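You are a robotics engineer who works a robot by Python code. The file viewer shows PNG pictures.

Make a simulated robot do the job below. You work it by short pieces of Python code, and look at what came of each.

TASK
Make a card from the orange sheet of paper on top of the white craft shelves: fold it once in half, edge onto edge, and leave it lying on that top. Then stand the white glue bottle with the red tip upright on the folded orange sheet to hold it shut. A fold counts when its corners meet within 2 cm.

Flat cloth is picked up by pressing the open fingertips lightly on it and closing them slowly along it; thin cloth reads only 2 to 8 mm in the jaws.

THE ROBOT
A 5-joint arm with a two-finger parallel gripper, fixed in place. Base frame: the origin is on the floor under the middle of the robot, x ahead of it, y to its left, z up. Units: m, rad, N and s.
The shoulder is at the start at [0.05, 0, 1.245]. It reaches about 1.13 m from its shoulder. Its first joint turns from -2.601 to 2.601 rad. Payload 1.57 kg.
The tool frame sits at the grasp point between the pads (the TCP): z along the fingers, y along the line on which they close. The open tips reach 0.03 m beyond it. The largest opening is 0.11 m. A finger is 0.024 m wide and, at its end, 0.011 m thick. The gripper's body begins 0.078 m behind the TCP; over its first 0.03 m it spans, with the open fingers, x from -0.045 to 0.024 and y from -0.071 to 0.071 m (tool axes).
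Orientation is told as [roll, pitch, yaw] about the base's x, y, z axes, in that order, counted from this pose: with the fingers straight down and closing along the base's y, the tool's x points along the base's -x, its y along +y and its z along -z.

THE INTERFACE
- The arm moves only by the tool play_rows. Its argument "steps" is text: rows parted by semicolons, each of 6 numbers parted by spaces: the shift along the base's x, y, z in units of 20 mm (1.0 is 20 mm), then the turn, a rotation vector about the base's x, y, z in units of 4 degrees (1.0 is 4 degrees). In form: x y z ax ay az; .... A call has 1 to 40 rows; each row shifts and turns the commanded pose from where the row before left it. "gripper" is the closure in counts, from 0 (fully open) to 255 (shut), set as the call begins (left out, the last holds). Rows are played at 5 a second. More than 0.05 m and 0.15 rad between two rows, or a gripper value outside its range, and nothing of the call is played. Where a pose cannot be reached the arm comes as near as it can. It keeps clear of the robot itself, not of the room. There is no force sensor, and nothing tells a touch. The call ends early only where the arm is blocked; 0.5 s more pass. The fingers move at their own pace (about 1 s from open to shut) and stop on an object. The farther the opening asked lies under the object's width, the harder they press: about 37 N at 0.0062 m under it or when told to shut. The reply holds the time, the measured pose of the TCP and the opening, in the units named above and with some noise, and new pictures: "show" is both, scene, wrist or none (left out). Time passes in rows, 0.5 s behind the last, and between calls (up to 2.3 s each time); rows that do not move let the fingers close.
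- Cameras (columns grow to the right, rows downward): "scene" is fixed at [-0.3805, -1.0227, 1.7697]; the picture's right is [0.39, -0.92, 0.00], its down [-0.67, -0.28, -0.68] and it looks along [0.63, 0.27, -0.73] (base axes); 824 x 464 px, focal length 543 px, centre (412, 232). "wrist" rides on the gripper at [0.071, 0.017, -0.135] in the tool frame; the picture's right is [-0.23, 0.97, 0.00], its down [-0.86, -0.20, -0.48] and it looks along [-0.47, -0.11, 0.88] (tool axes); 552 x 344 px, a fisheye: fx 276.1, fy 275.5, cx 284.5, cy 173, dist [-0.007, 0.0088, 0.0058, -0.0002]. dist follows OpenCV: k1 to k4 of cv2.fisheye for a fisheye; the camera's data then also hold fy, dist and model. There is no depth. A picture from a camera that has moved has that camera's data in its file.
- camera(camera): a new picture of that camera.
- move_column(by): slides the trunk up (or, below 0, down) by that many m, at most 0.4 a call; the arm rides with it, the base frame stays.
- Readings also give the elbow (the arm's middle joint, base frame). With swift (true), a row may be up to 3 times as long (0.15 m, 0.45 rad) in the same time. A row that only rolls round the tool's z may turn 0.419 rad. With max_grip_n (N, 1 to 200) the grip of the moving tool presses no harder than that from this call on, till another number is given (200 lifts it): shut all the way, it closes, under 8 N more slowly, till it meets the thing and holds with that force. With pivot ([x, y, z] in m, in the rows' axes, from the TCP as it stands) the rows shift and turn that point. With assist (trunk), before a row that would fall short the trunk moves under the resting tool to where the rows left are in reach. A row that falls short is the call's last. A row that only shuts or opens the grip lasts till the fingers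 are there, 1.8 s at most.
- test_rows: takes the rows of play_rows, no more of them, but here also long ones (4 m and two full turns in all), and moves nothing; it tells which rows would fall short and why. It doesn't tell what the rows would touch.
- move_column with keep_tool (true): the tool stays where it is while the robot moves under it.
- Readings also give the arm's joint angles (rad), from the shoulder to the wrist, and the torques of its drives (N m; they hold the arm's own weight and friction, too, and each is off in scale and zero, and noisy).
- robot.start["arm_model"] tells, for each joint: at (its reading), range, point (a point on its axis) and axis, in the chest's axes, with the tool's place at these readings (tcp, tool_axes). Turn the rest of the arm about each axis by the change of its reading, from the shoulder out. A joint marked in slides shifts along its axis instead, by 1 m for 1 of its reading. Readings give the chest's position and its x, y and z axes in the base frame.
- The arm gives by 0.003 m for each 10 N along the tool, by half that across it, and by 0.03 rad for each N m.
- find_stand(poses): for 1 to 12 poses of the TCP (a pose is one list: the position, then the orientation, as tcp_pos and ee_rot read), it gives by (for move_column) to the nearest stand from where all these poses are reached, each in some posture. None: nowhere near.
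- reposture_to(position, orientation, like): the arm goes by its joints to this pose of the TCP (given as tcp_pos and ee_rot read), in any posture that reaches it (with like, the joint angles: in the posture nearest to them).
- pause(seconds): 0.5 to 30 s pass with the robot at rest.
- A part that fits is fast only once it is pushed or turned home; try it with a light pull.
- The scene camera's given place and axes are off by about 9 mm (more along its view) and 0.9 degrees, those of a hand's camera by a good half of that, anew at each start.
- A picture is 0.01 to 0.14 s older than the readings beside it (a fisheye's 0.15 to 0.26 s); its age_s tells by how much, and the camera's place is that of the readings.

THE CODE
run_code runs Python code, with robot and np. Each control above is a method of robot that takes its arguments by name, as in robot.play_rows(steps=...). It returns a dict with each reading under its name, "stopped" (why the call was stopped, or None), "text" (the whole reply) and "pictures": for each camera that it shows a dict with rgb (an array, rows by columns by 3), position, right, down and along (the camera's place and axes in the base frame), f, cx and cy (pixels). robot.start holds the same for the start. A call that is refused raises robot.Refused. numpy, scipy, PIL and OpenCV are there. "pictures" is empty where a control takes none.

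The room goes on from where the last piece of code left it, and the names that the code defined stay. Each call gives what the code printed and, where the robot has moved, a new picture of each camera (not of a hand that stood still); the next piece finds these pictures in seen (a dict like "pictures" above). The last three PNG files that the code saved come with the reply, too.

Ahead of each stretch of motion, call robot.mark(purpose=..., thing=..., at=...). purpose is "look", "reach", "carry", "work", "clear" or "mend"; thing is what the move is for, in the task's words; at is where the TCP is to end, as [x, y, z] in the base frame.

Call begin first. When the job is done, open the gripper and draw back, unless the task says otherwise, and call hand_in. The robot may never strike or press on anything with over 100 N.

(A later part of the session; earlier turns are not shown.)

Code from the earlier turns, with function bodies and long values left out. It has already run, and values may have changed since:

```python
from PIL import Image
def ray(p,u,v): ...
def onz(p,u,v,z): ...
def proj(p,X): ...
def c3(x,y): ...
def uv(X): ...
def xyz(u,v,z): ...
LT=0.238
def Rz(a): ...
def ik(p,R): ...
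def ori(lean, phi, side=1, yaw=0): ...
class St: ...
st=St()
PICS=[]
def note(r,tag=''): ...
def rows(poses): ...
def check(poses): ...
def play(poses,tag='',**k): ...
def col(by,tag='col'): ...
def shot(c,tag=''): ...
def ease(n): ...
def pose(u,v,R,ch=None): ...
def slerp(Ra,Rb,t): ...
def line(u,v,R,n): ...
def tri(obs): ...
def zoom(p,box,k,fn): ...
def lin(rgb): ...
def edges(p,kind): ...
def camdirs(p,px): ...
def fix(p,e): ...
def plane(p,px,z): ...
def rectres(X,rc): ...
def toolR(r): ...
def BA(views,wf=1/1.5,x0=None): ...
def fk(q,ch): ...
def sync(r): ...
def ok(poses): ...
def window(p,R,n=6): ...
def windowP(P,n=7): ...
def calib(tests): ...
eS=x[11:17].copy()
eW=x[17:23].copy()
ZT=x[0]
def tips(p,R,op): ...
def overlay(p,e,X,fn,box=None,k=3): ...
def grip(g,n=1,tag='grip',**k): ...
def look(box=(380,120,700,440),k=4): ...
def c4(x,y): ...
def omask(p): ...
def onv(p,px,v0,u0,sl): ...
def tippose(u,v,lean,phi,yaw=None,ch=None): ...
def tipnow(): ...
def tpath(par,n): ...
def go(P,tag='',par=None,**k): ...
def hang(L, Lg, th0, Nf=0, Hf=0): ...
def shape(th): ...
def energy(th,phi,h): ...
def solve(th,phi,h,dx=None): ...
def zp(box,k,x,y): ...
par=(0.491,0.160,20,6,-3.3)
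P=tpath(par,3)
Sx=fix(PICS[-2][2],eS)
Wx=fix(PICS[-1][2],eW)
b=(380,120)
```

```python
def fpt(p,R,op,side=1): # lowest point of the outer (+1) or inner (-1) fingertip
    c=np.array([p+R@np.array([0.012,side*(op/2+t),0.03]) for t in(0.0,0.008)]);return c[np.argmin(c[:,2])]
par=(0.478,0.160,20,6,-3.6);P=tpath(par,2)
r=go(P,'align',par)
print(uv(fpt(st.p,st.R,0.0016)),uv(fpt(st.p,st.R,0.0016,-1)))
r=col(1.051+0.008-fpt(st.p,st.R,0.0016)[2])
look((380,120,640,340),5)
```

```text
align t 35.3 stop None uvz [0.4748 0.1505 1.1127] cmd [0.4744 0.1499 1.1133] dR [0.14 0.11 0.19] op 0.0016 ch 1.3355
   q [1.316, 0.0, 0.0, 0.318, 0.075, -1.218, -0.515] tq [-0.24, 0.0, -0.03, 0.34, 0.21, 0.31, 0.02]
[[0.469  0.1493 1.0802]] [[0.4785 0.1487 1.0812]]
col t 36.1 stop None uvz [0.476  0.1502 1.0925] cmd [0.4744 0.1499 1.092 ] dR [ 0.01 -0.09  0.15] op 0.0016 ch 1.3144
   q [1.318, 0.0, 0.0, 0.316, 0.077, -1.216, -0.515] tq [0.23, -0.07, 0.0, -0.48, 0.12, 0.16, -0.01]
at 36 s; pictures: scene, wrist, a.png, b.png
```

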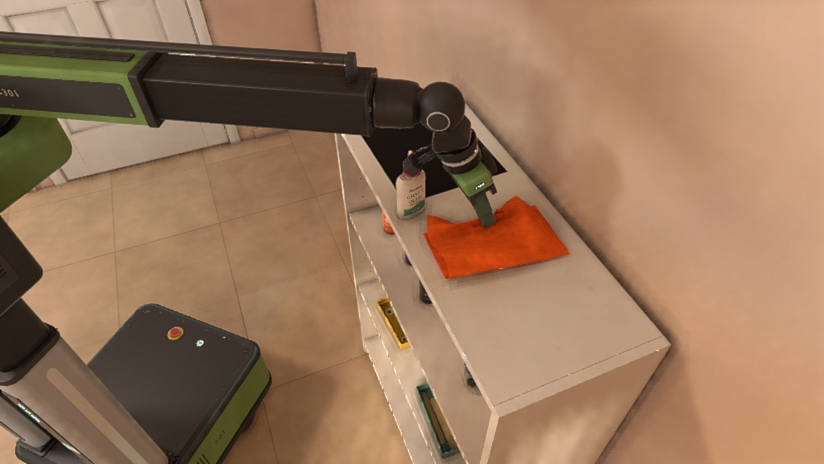

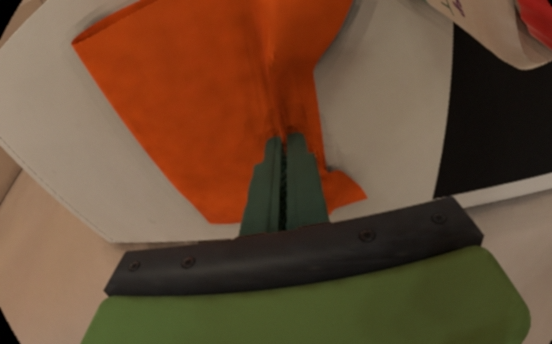

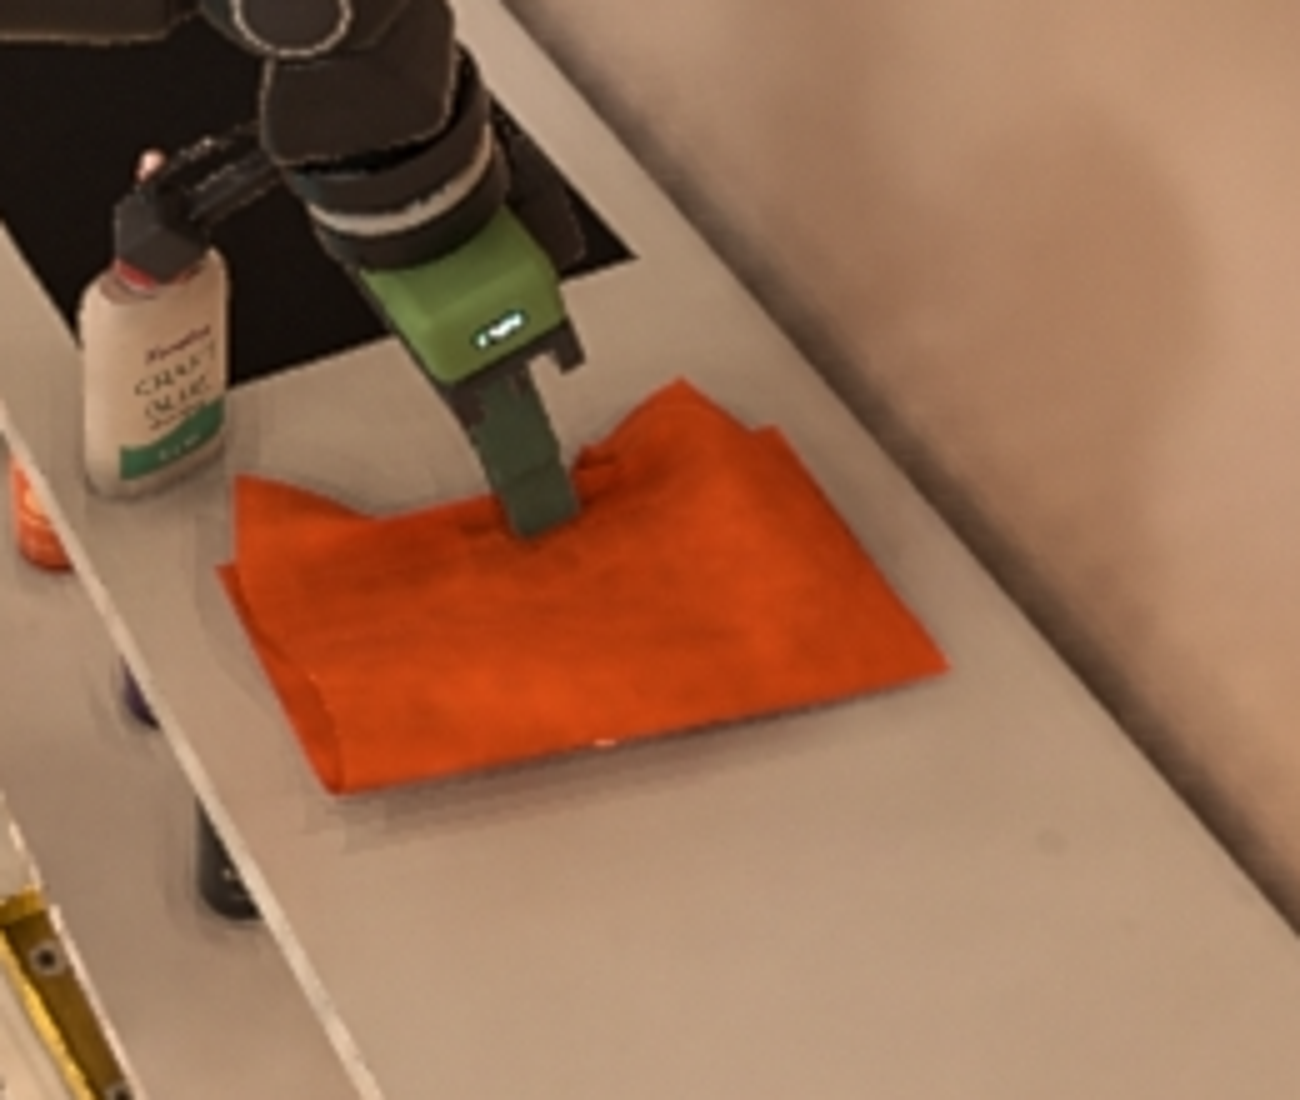

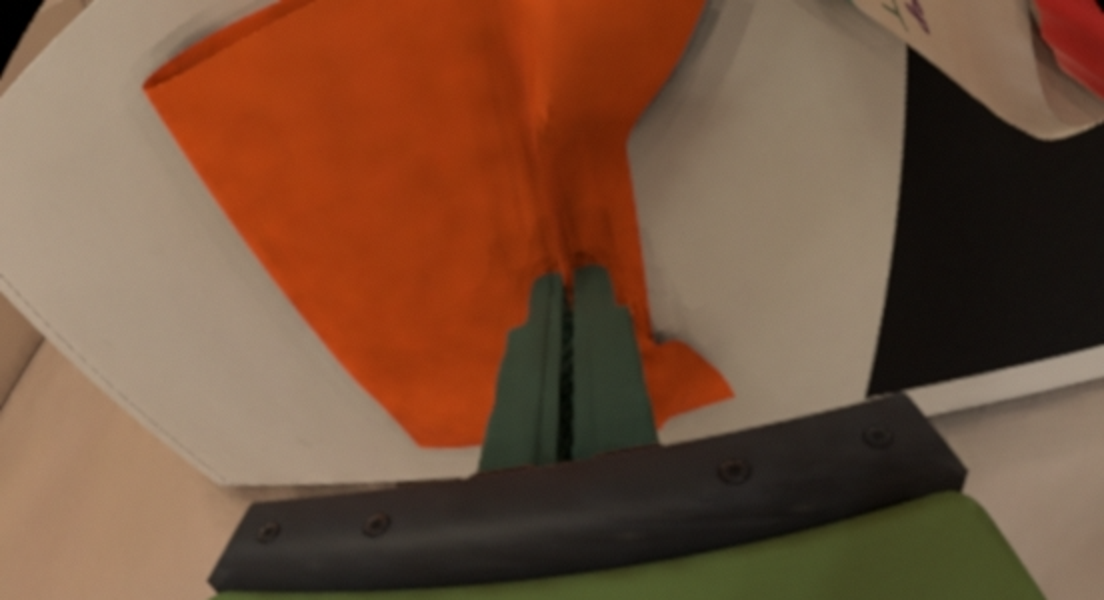

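```python
Sx=fix(PICS[-2][2],eS);Wx=fix(PICS[-1][2],eW);b=(380,120)
print('D, side',uv(plane(Sx,[zp(b,5,217,568),zp(b,5,236,565),zp(b,5,290,712)],ZT)[0]))
print('back kink, back fold',uv(plane(Sx,[zp(b,5,777,426),zp(b,5,948,666)],ZT+0.002)[0]))
print('bottom edge',uv(plane(Wx,[zp((0,0),2,628,145),zp((0,0),2,652,335)],ZT)[0]))
for nm,a,w in [('B',(682,377),(734,397)),('foldback',(948,666),(420,446)),('foldfront',(334,794),(144,88))]:
    X,e=tri([(Sx,*zp(b,5,*a)),(Wx,*zp((0,0),2,*w))]);print(nm,uv(X),e)
def enh(p,box,k,fn):
    a=np.asarray(Image.fromarray(p['rgb']).crop(box).resize(((box[2]-box[0])*k,(box[3]-box[1])*k),Image.BICUBIC)).astype(float)
    g=np.clip((a[...,0]-110)/(235-110),0,1)*255;m=a[...,2]<0.35*a[...,0];o=a.copy();o[m]=np.stack([g,g*0.7,g*0.4],-1)[m]
    Image.fromarray(o.astype(np.uint8)).save(fn)
def avg(c,n=4):
    ps=[shot(c) for _ in range(n)];q=dict(ps[-1]);q['rgb']=np.mean([p['rgb'] for p in ps],0).astype(np.uint8);return q
Sa=avg('scene');Wa=avg('wrist');enh(Sa,(410,180,590,300),8,'a.png');enh(Wa,(50,0,400,250),4,'b.png')
```

```text
D, side [[0.4481 0.0464 1.0503]
 [0.4495 0.0533 1.0503]
 [0.52   0.0417 1.0503]]
back kink, back fold [[0.4675 0.2703 1.0523]
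 [0.5943 0.2601 1.0523]]
bottom edge [[0.45   0.1139 1.0503]
 [0.4576 0.1974 1.0503]]
B [[0.4265 0.2537 1.0477]] [0.0008092947968483736, 0.0008092947968484177]
foldback [[0.5934 0.2606 1.0492]] [0.0014261597032153414, 0.0014261597032151532]
foldfront [[0.5708 0.0358 1.0682]] [0.0025678877689247937, 0.0025678877689247564]
at 36 s; pictures: a.png, b.png
```

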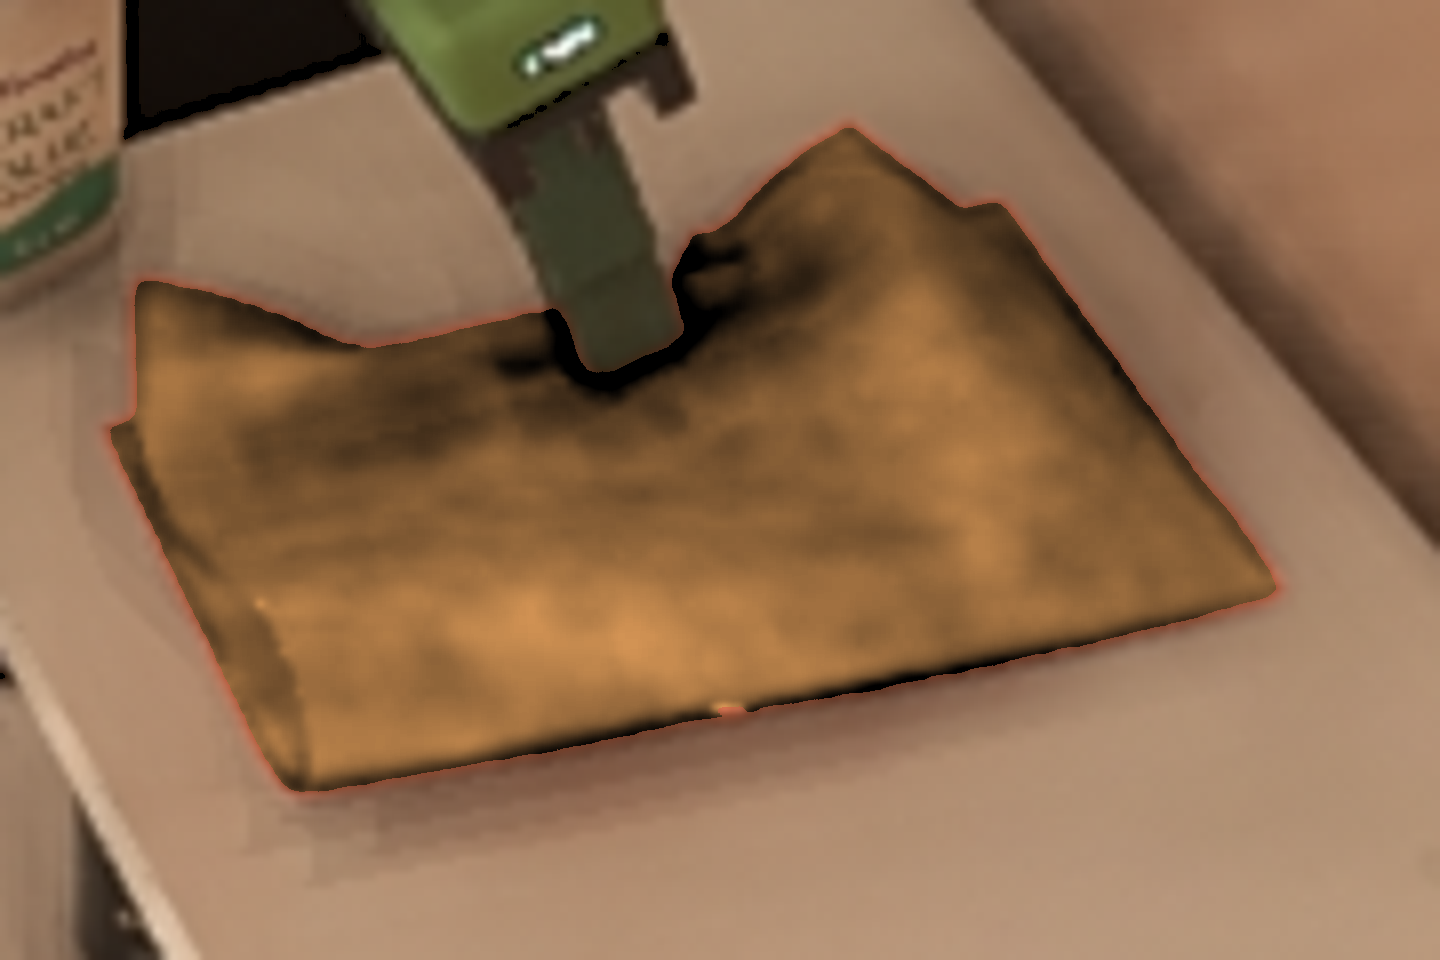

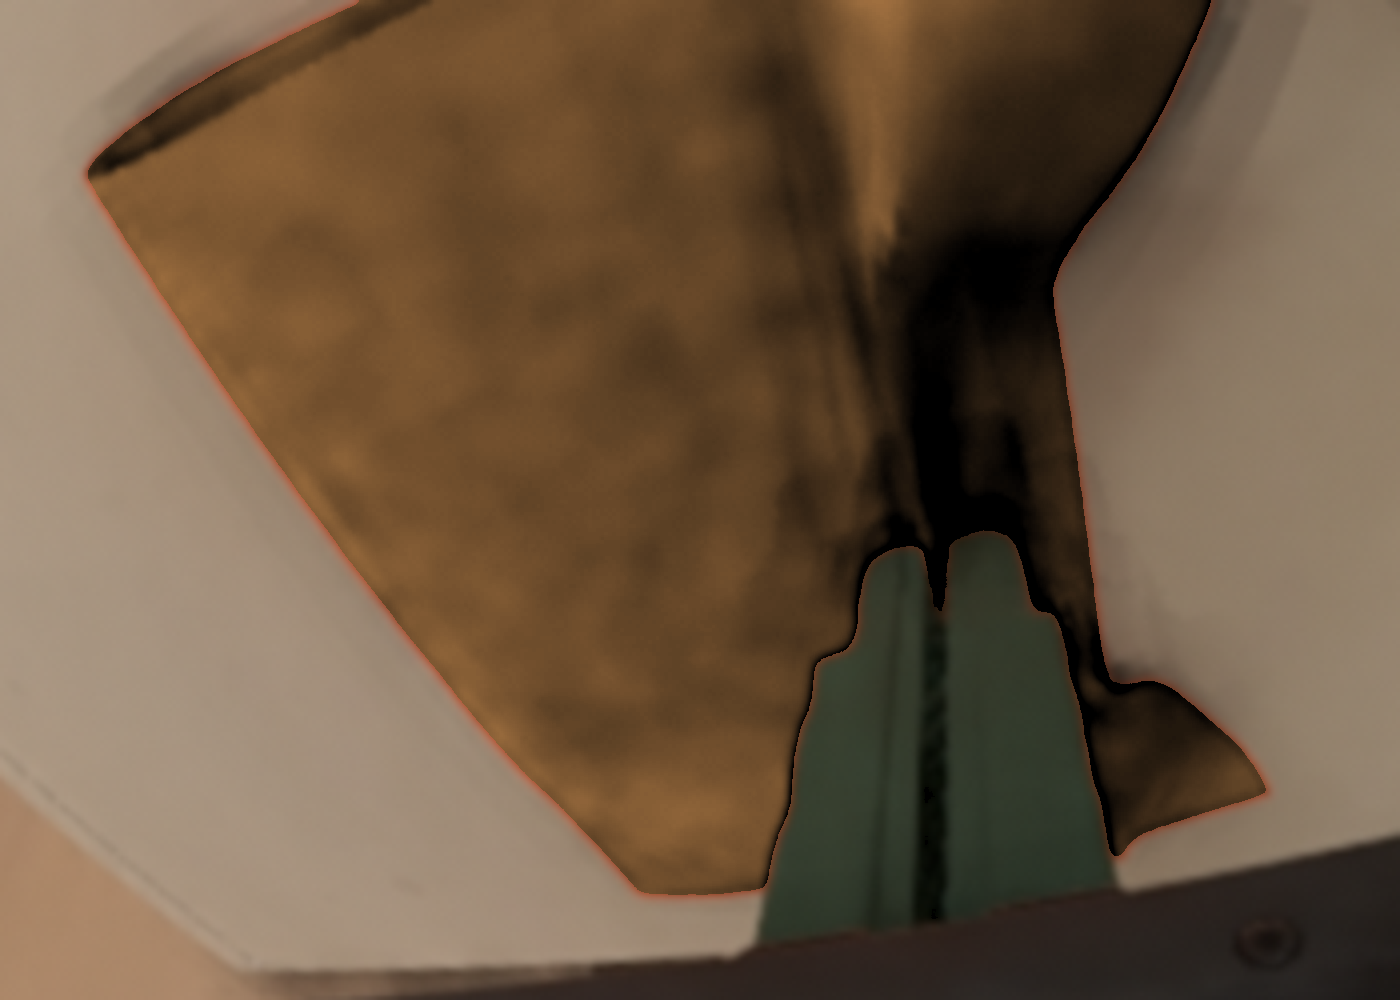

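```python
from scipy.optimize import brentq
def pinpose(Pc,op,phi,yaw,side=1,t=0.008):
    def f(l):
        R=ori(l,phi,-1,yaw);p=Pc-R@np.array([0.012,side*(op/2+t),0.03]);return p,R
    l=brentq(lambda l:f(l)[0][2]-LT*f(l)[1][2,2]-st.ch,5,50);st.lean=l;return f(l)
def cnt(op): return int(round(255*(1-op/0.11)))
robot.mark(purpose='work',thing='orange sheet of paper',at=(st.p-np.array([0,0,0.008])).tolist())
r=col(-0.008)
PC=fpt(st.p,st.R,0.0016);print(uv(PC))
for op in(0.02,0.04,0.06,0.08,0.11): P=[pinpose(PC,op,6,-3.6)];print(op,st.lean,ik(*P[0]))
```

```text
col t 37.0 stop None uvz [0.4752 0.1502 1.0839] cmd [0.4744 0.1499 1.084 ] dR [ 0.01 -0.09  0.15] op 0.0016 ch 1.307
   q [1.318, 0.0, 0.0, 0.316, 0.077, -1.216, -0.513] tq [0.38, 0.0, 0.01, -0.08, -0.05, 0.01, -0.01]
[[0.469  0.1493 1.051 ]]
0.02 20.67651509475828 [ 1.3278  0.3169  0.0859 -1.2052 -0.5256  1.3065]
0.04 21.38518811757624 [ 1.3402  0.3189  0.0974 -1.1957 -0.5412  1.3065]
0.06 22.069028434705732 [ 1.3524  0.3212  0.1089 -1.1867 -0.5567  1.3065]
0.08 22.730565184044004 [ 1.3644  0.3237  0.1205 -1.1784 -0.5722  1.3065]
0.11 23.685622410714714 [ 1.3823  0.3278  0.1379 -1.1668 -0.5953  1.3065]
at 37 s; pictures: scene, wrist
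```

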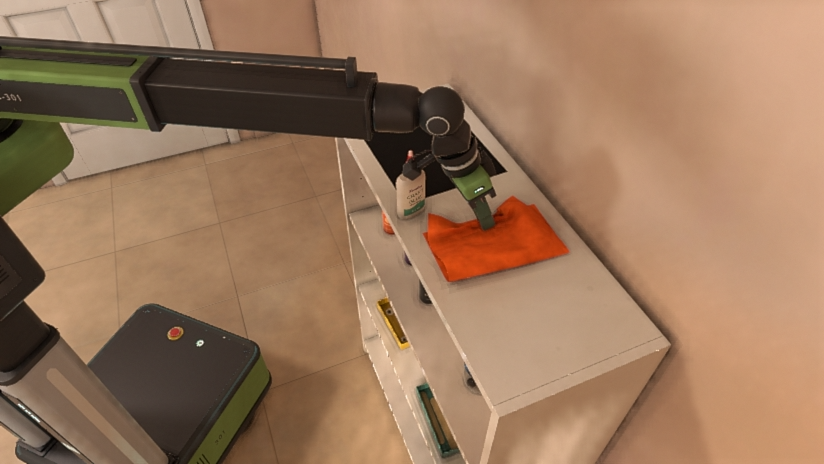

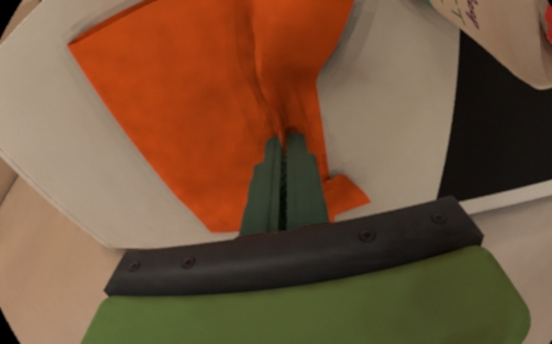

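```python
PC[2]=1.050
robot.mark(purpose='work',thing='orange sheet of paper',at=pinpose(PC,0.055,6,-3.6)[0].tolist())
for op in(0.018,0.036,0.055):
    r=go([pinpose(PC,op,6,-3.6)],'open',gripper=cnt(op),max_grip_n=200)
def look2(bs=(410,180,600,310),bw=(30,0,420,260)):
    global Sa,Wa,Sx,Wx
    Sa=avg('scene',3);Wa=avg('wrist',3);Sx=fix(Sa,eS);Wx=fix(Wa,eW);enh(Sa,bs,7,'a.png');enh(Wa,bw,3,'b.png')
look2()
```

```text
open t 37.9 stop None uvz [0.4819 0.1492 1.0844] cmd [0.4826 0.1495 1.0839] dR [ 0.15 -0.63  0.11] op 0.0178 ch 1.3045
   q [1.326, 0.0, 0.0, 0.319, 0.089, -1.218, -0.524] tq [2.52, -0.03, -0.03, 0.33, -0.87, -0.35, -0.11]
open t 38.9 stop None uvz [0.4893 0.1478 1.0845] cmd [0.4915 0.1486 1.0848] dR [ 0.28 -0.46  0.14] op 0.036 ch 1.3046
   q [1.337, 0.0, 0.0, 0.321, 0.098, -1.213, -0.536] tq [2.13, -0.03, 0.0, 1.88, -1.01, 0.01, -0.12]
open t 39.9 stop None uvz [0.4993 0.1459 1.0858] cmd [0.5009 0.1476 1.0858] dR [ 0.63 -0.68 -0.12] op 0.0552 ch 1.3046
   q [1.351, 0.0, 0.0, 0.325, 0.113, -1.208, -0.55] tq [2.3, -0.03, 0.01, 0.91, -1.24, -0.09, -0.19]
at 40 s; pictures: scene, wrist, a.png, b.png
```

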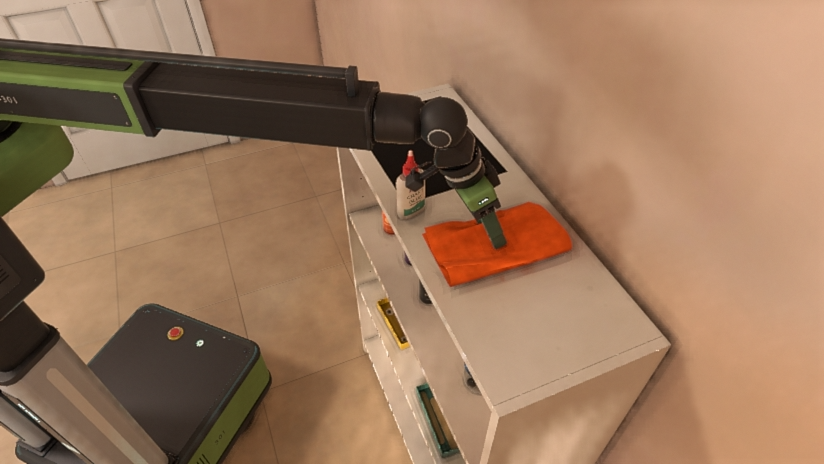

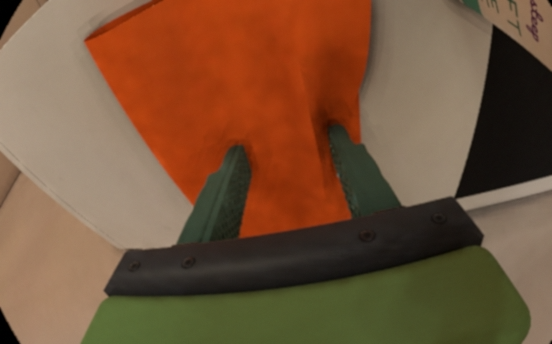

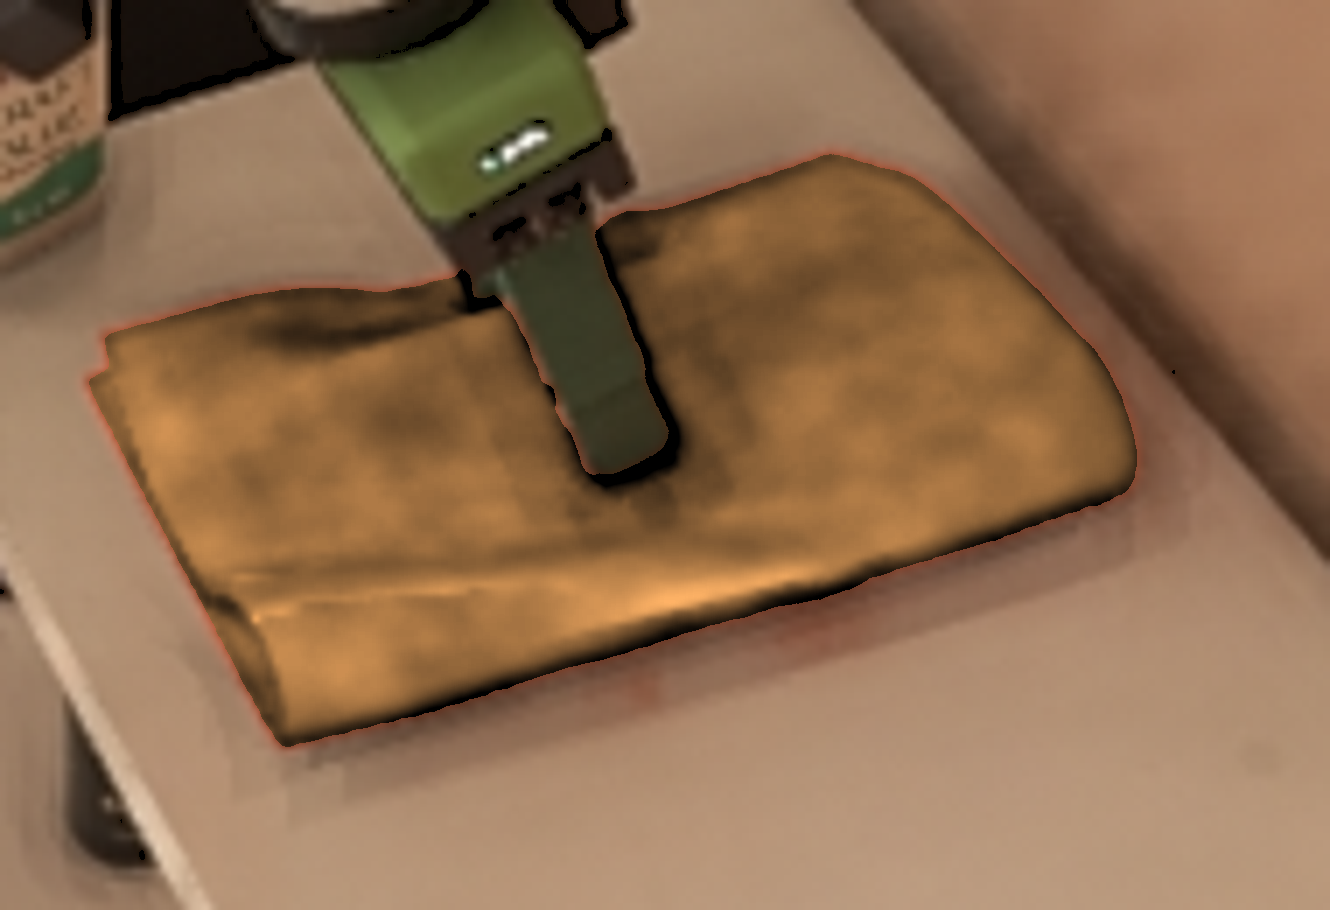

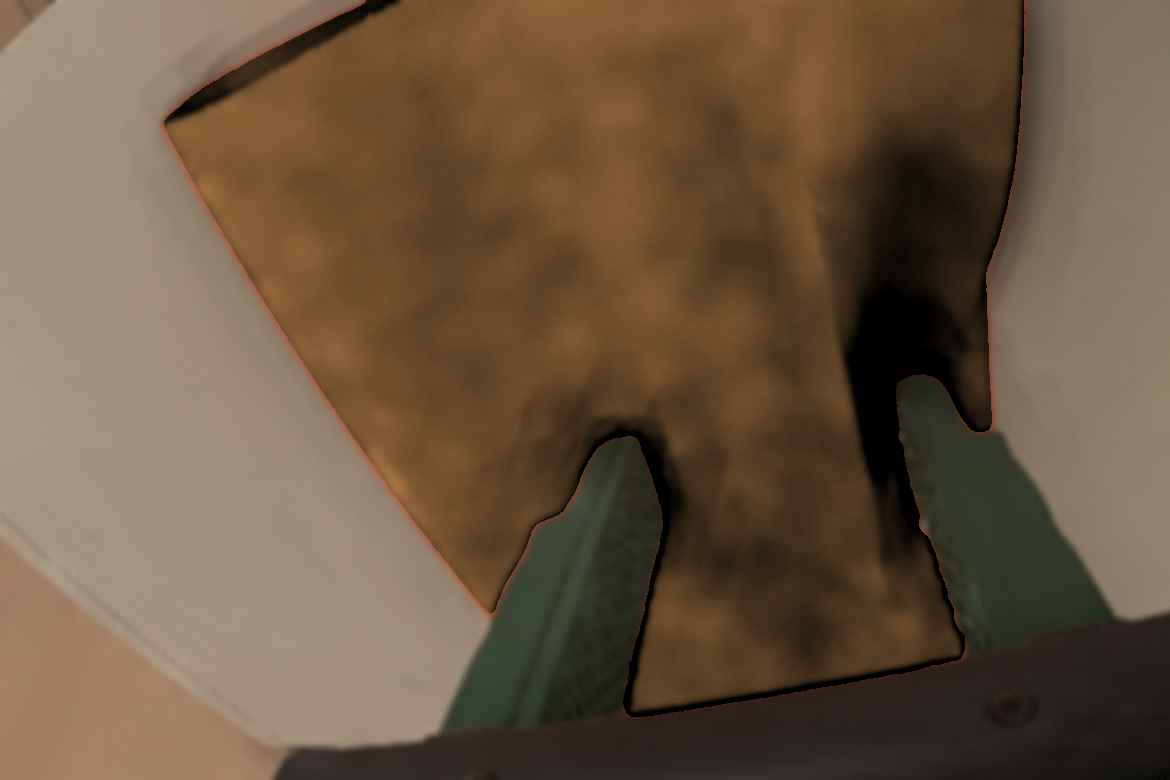

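```python
b=(410,180)
print('D',uv(plane(Sx,[zp(b,7,88,380)],ZT)[0]))
for z in(1.051,1.06,1.07): print(z,'A,B',uv(plane(Sx,[zp(b,7,105,335),zp(b,7,833,153)],z)[0]).ravel())
print('edge',uv(plane(Wx,[zp((30,0),3,988,280),zp((30,0),3,992,425)],ZT)[0]))
X,e=tri([(Sx,*zp(b,7,285,745)),(Wx,*zp((30,0),3,164,124))]);print('foldfront',uv(X),e)
robot.mark(purpose='work',thing='orange sheet of paper',at=pinpose(PC,0.11,4.5,-3.6)[0].tolist())
for op,ph in((0.073,5.5),(0.091,5)):
    r=go([pinpose(PC,op,ph,-3.6)],'open',gripper=cnt(op))
look2()
```

```text
D [[0.4489 0.0443 1.0503]]
1.051 A,B [0.4366 0.0547 1.051  0.4536 0.2649 1.051 ]
1.06 A,B [0.4444 0.051  1.06   0.4612 0.2587 1.06  ]
1.07 A,B [0.453  0.047  1.07   0.4695 0.2517 1.07  ]
edge [[0.4499 0.1276 1.0503]
 [0.4527 0.1685 1.0503]]
foldfront [[0.5831 0.0363 1.0619]] [0.0017477899555976698, 0.0017477899555975963]
open t 40.9 stop None uvz [0.508  0.1455 1.0865] cmd [0.5101 0.1467 1.0864] dR [ 0.44 -0.71 -0.19] op 0.0731 ch 1.3045
   q [1.365, 0.0, 0.0, 0.328, 0.131, -1.203, -0.564] tq [0.86, -0.06, 0.02, 1.63, -0.78, 0.3, -0.1]
open t 41.9 stop None uvz [0.5186 0.1452 1.0868] cmd [0.5194 0.1459 1.0869] dR [ 0.49 -0.43 -0.04] op 0.0912 ch 1.3062
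   q [1.375, 0.0, 0.0, 0.332, 0.141, -1.204, -0.576] tq [0.15, 0.0, -0.02, 0.5, -0.27, 0.45, -0.04]
at 42 s; pictures: scene, wrist, a.png, b.png
```

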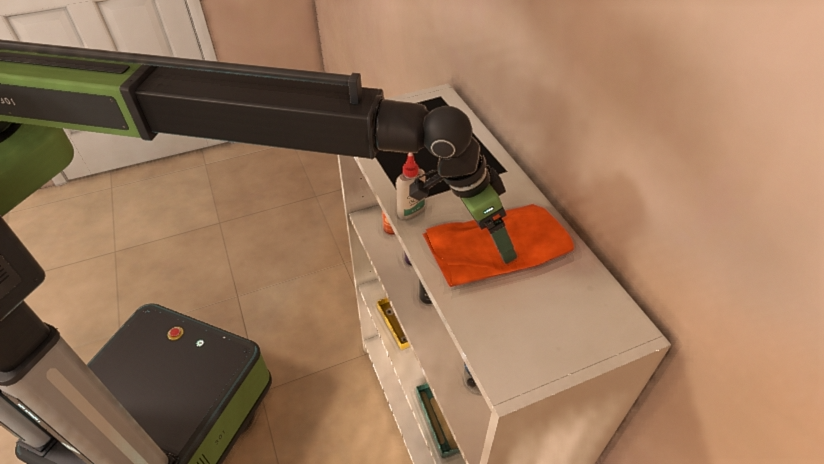

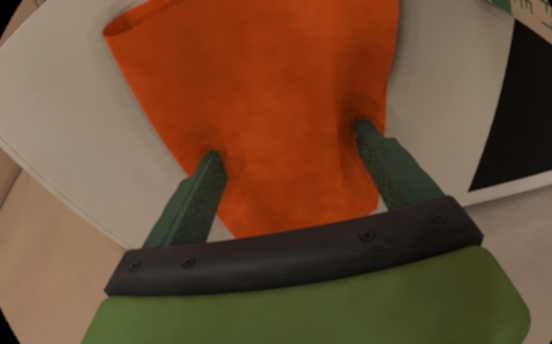

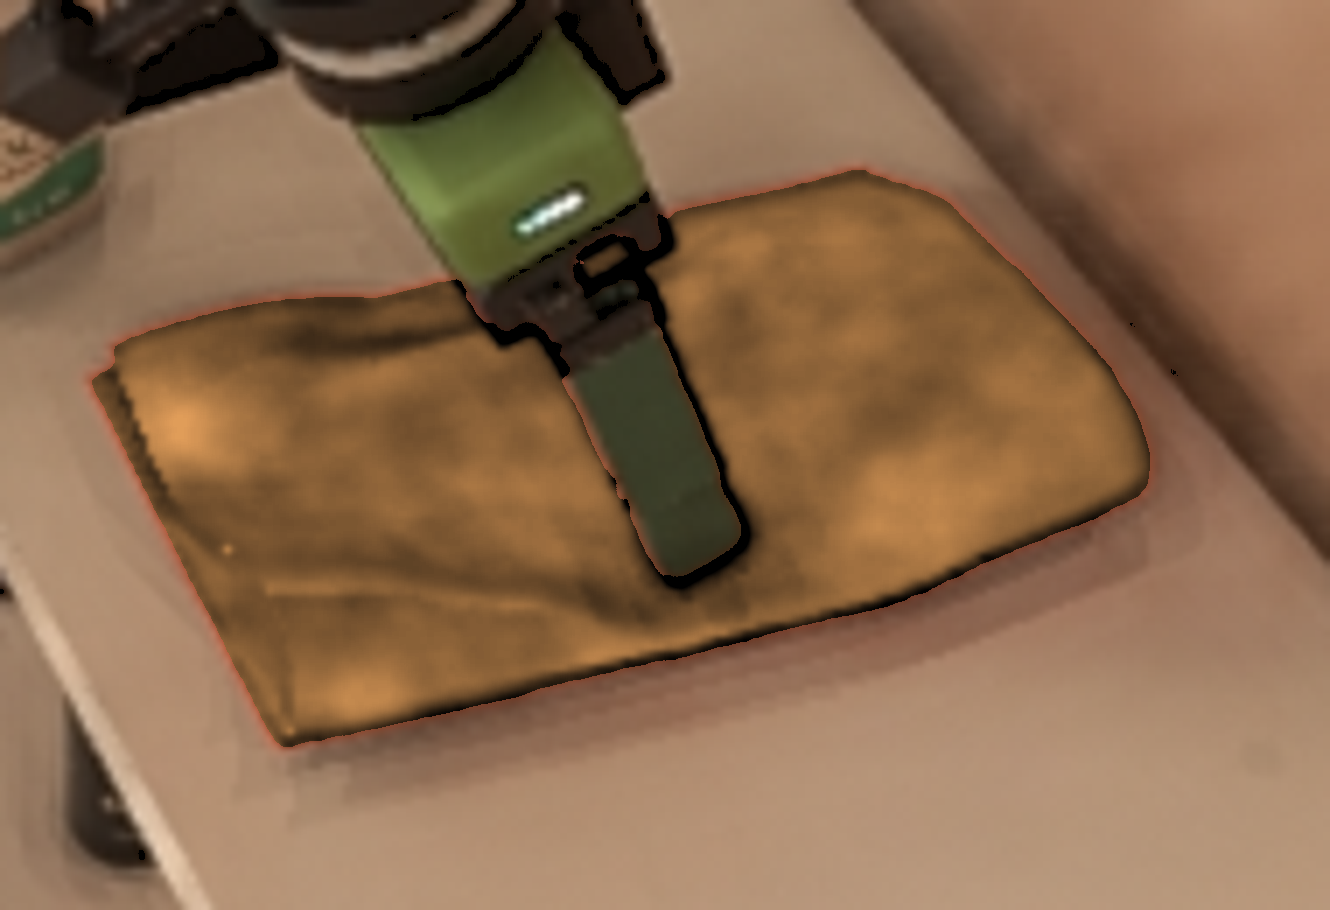

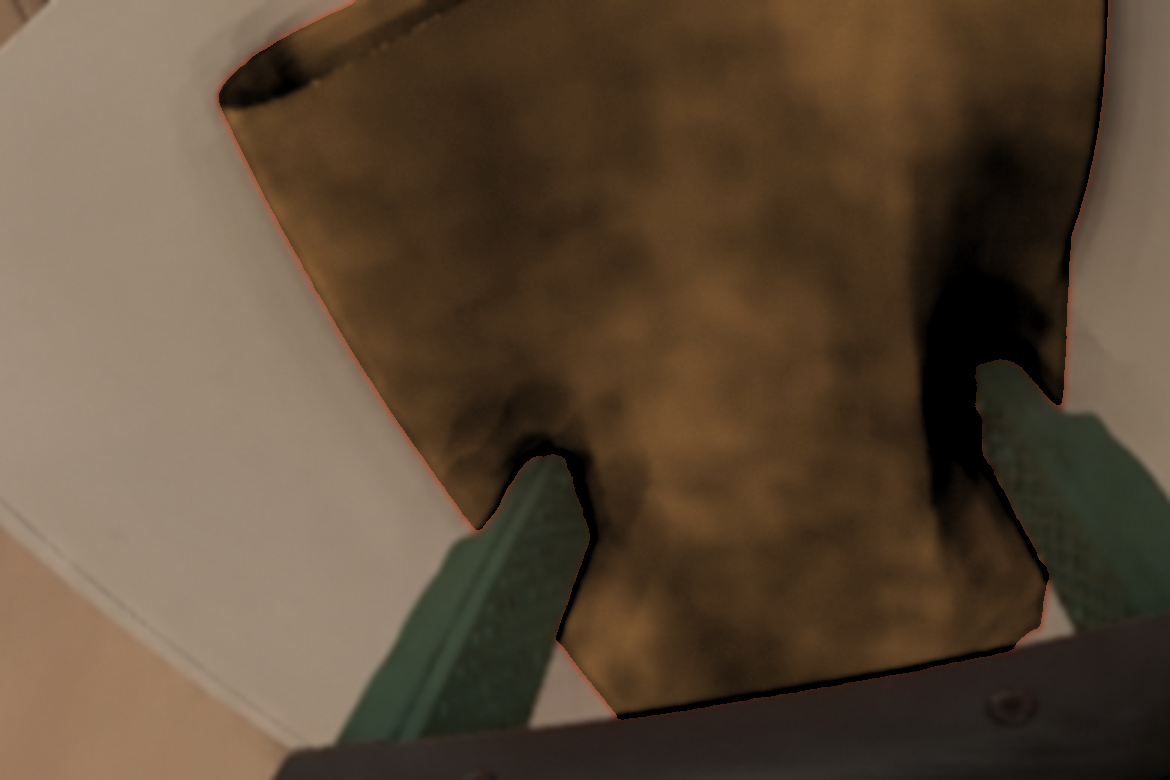

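```python
print('B,C?',uv(plane(Wx,[zp((30,0),3,1040,628),zp((30,0),3,1015,647)],ZT+0.002)[0]))
print('A,B',uv(plane(Sx,[zp(b,7,115,345),zp(b,7,860,168)],ZT+0.004)[0]))
PC[2]=1.0492
r=go([pinpose(PC,0.11,4.5,-3.6)],'open',gripper=0)
P=[pinpose(PC,0.11,ph,-3.6) for ph in(3.5,2,0.7,0)]
r=go(P,'press');print(st.lean,uv(fpt(st.p,st.R,0.11,-1)))
look2()
```

```text
B,C? [[0.4622 0.2642 1.0523]
 [0.4708 0.274  1.0523]]
A,B [[0.4438 0.0542 1.0543]
 [0.4644 0.2662 1.0543]]
open t 42.9 stop None uvz [0.529  0.1442 1.084 ] cmd [0.5291 0.1454 1.0864] dR [ 0.73 -0.82 -0.15] op 0.11 ch 1.306
   q [1.388, 0.0, 0.0, 0.34, 0.159, -1.216, -0.588] tq [2.31, -0.03, -0.02, 1.5, -1.12, 0.08, -0.23]
press t 44.1 stop None uvz [0.532  0.1454 1.0834] cmd [0.532  0.1469 1.0815] dR [-0.15 -0.07 -0.18] op 0.1099 ch 1.3066
   q [1.396, 0.0, 0.0, 0.358, 0.182, -1.286, -0.581] tq [0.26, -0.02, 0.0, -1.33, -0.75, -1.07, 0.02]
19.03480527259815 [[0.5868 0.1419 1.0492]]
at 44 s; pictures: scene, wrist, a.png, b.png
```

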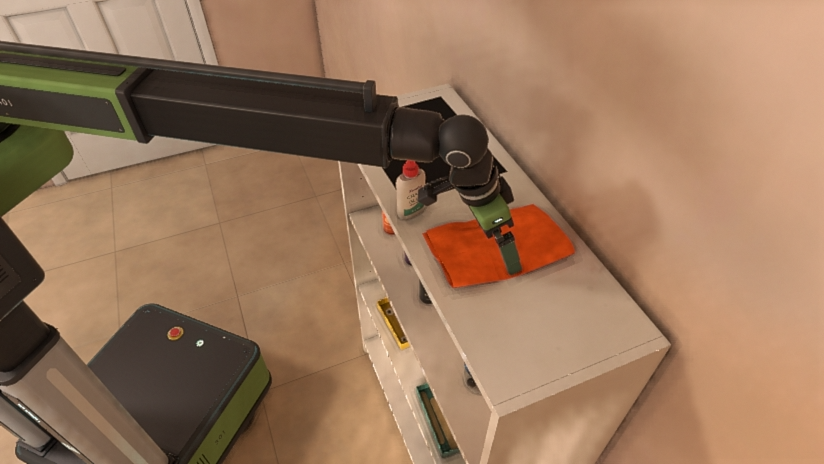

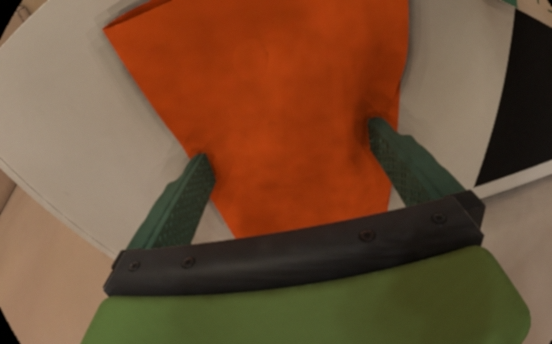

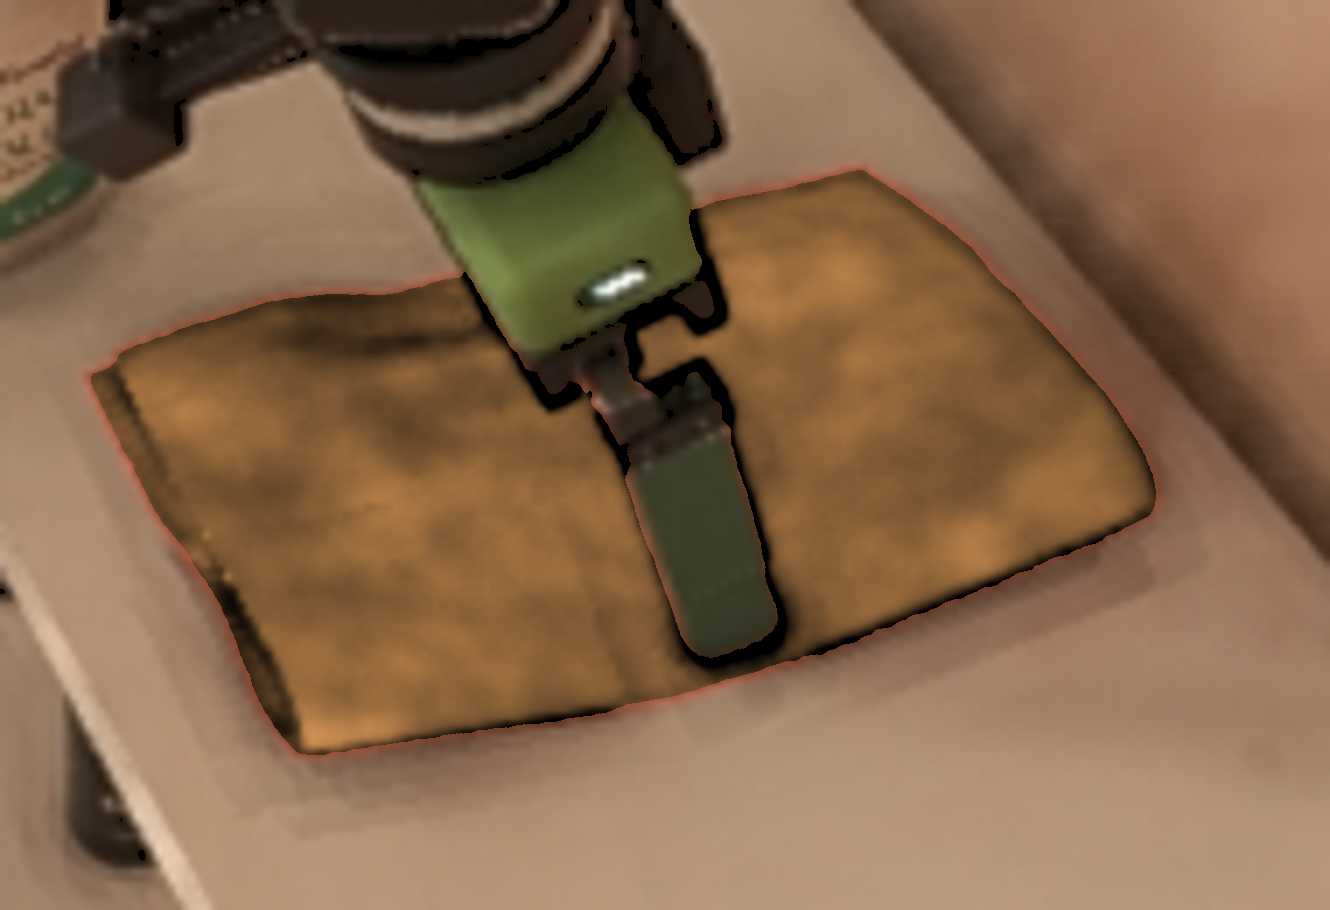

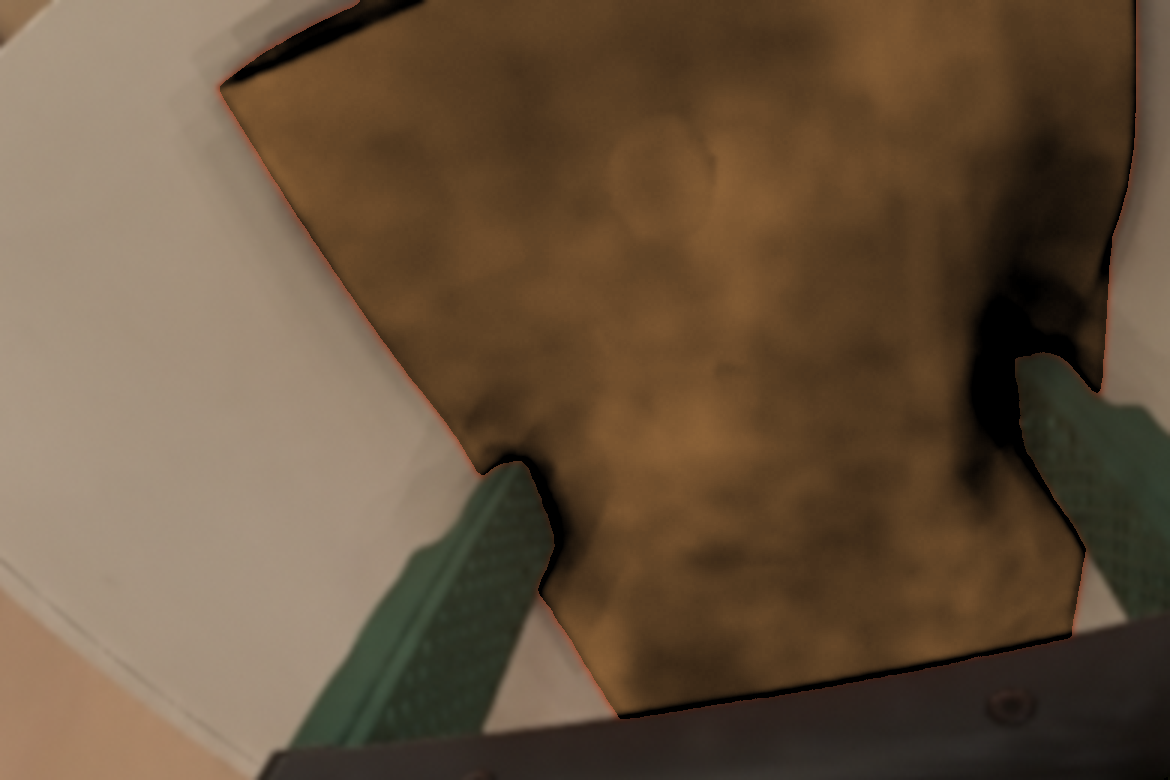

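```python
X,e=tri([(Sx,*zp(b,7,302,753)),(Wx,*zp((30,0),3,220,88))]);print('foldfront',uv(X),e)
print('fold mid',uv(plane(Wx,[zp((30,0),3,480,470),zp((30,0),3,540,592)],ZT+0.004)[0]),uv(plane(Sx,[zp(b,7,700,690)],ZT+0.002)[0]))
robot.mark(purpose='work',thing='orange sheet of paper',at=(st.p+np.array([0,0,0.022])).tolist())
r=col(0.022)
look2()
```

```text
foldfront [[0.5893 0.0364 1.0656]] [0.0007616033563467682, 0.0007616033563471013]
fold mid [[0.5953 0.1377 1.0543]
 [0.6031 0.1827 1.0543]] [[0.6015 0.1363 1.0523]]
col t 45.0 stop None uvz [0.5323 0.1481 1.1034] cmd [0.532  0.1469 1.1035] dR [-0.21  0.17 -0.19] op 0.11 ch 1.3273
   q [1.395, 0.0, 0.0, 0.36, 0.178, -1.286, -0.579] tq [-0.31, -0.02, 0.01, 0.21, 0.21, 0.36, 0.03]
at 45 s; pictures: scene, wrist, a.png, b.png
```

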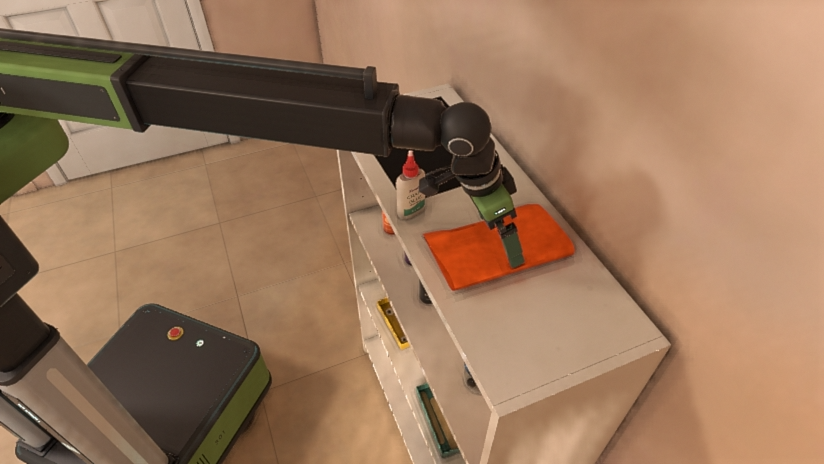

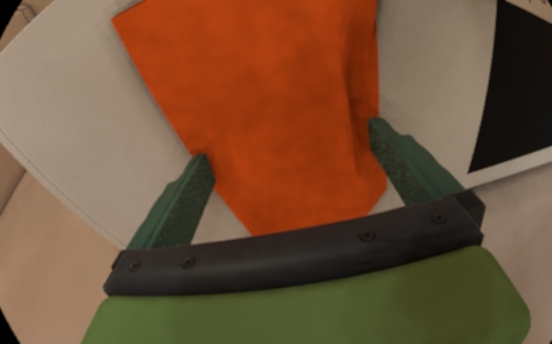

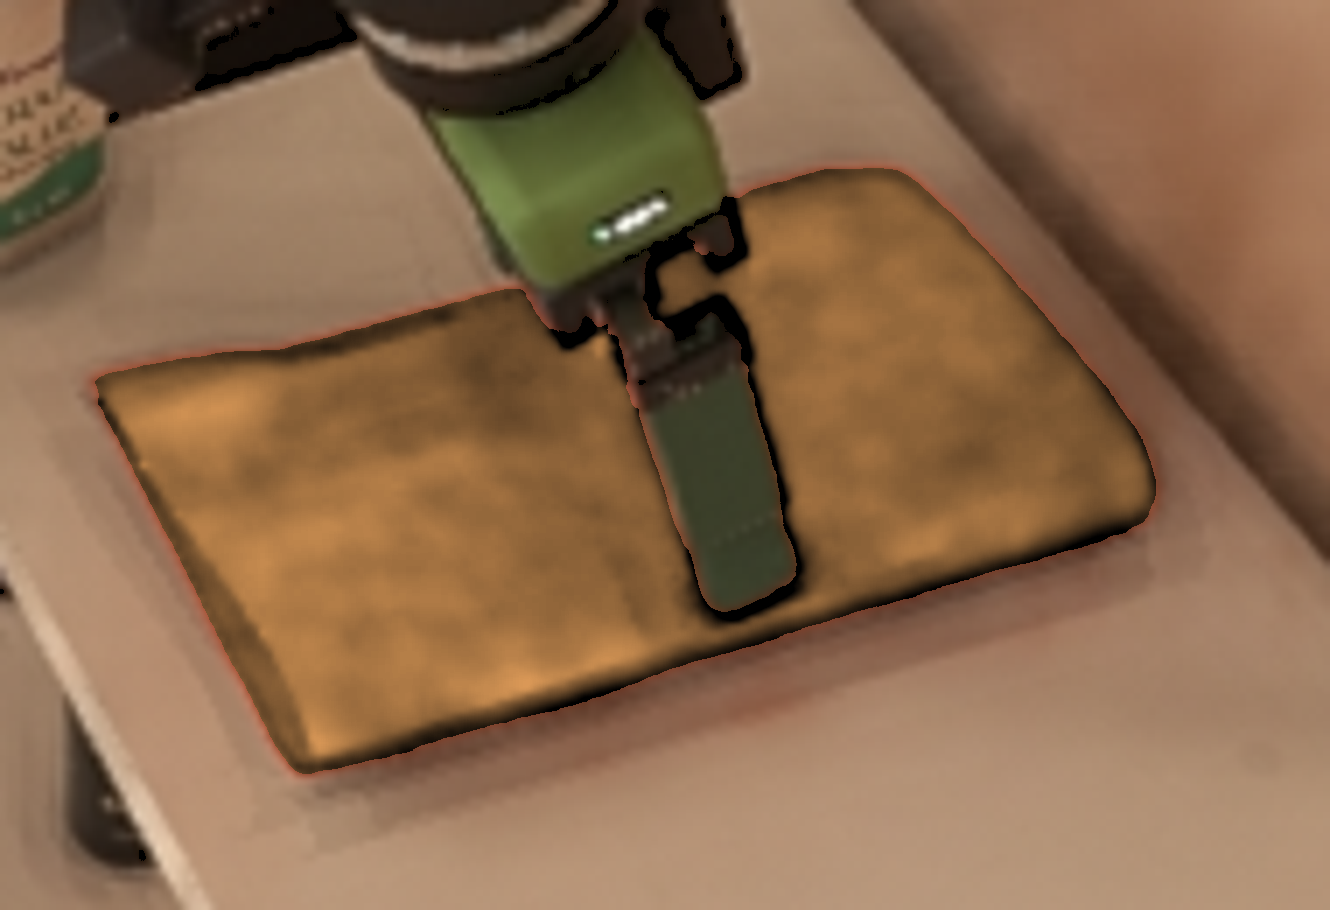

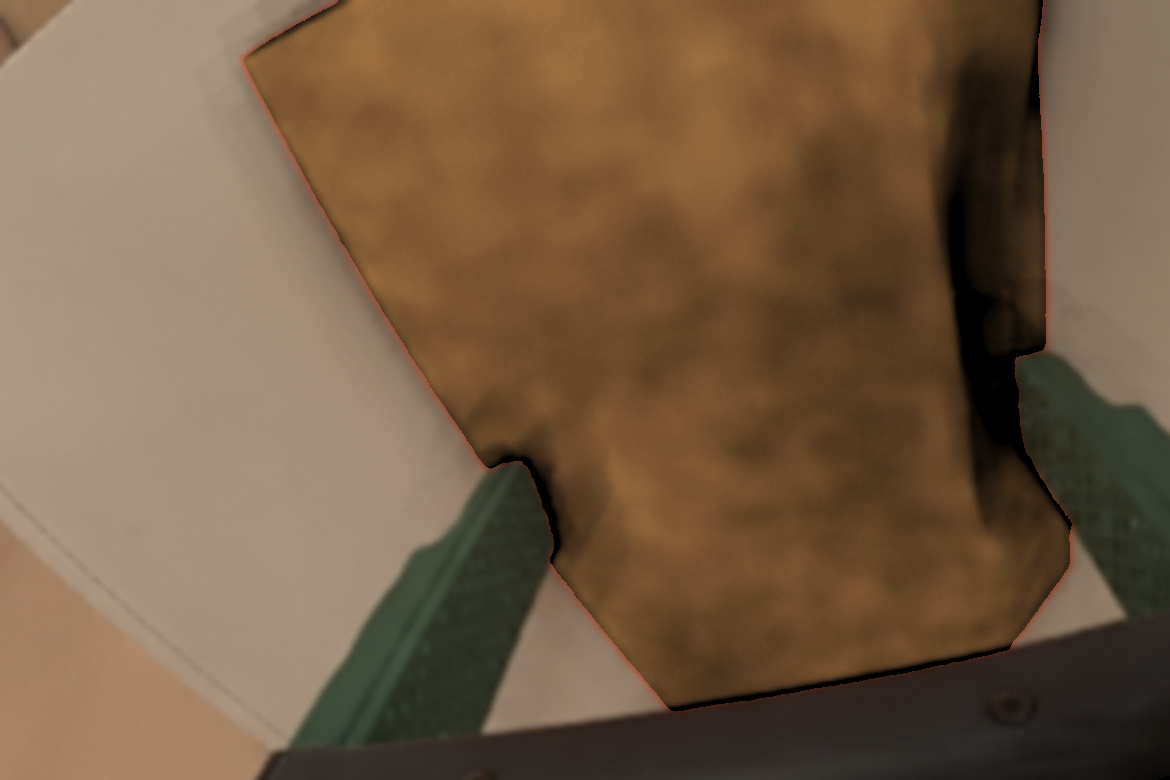

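```python
X,e=tri([(Sx,*zp(b,7,303,772)),(Wx,*zp((30,0),3,244,61))]);print('foldfront',uv(X),e)
print('top layer front edge',onv(Sx,[zp(b,7,*q) for q in[(96,380),(150,468),(205,560),(262,640),(298,710),(307,755)]],0.046,0.45,-0.08))
robot.mark(purpose='work',thing='orange sheet of paper',at=(st.p+np.array([0,0,0.02])).tolist())
r=col(0.02)
look2()
```

```text
foldfront [[0.5958 0.0345 1.0677]] [0.0018302421159879958, 0.0018302421159878577]
top layer front edge [[0.4502 0.046  1.0509]
 [0.4899 0.0428 1.0592]
 [0.5279 0.0398 1.0663]
 [0.5642 0.0369 1.0781]
 [0.5867 0.0351 1.0791]
 [0.5934 0.0345 1.0705]]
col t 46.1 stop None uvz [0.5333 0.1461 1.1234] cmd [0.532  0.1469 1.1235] dR [-0.21  0.17 -0.19] op 0.11 ch 1.3486
   q [1.396, 0.0, 0.0, 0.36, 0.178, -1.288, -0.581] tq [0.32, 0.0, 0.02, 0.21, 0.27, 0.35, 0.0]
at 46 s; pictures: scene, wrist, a.png, b.png
```

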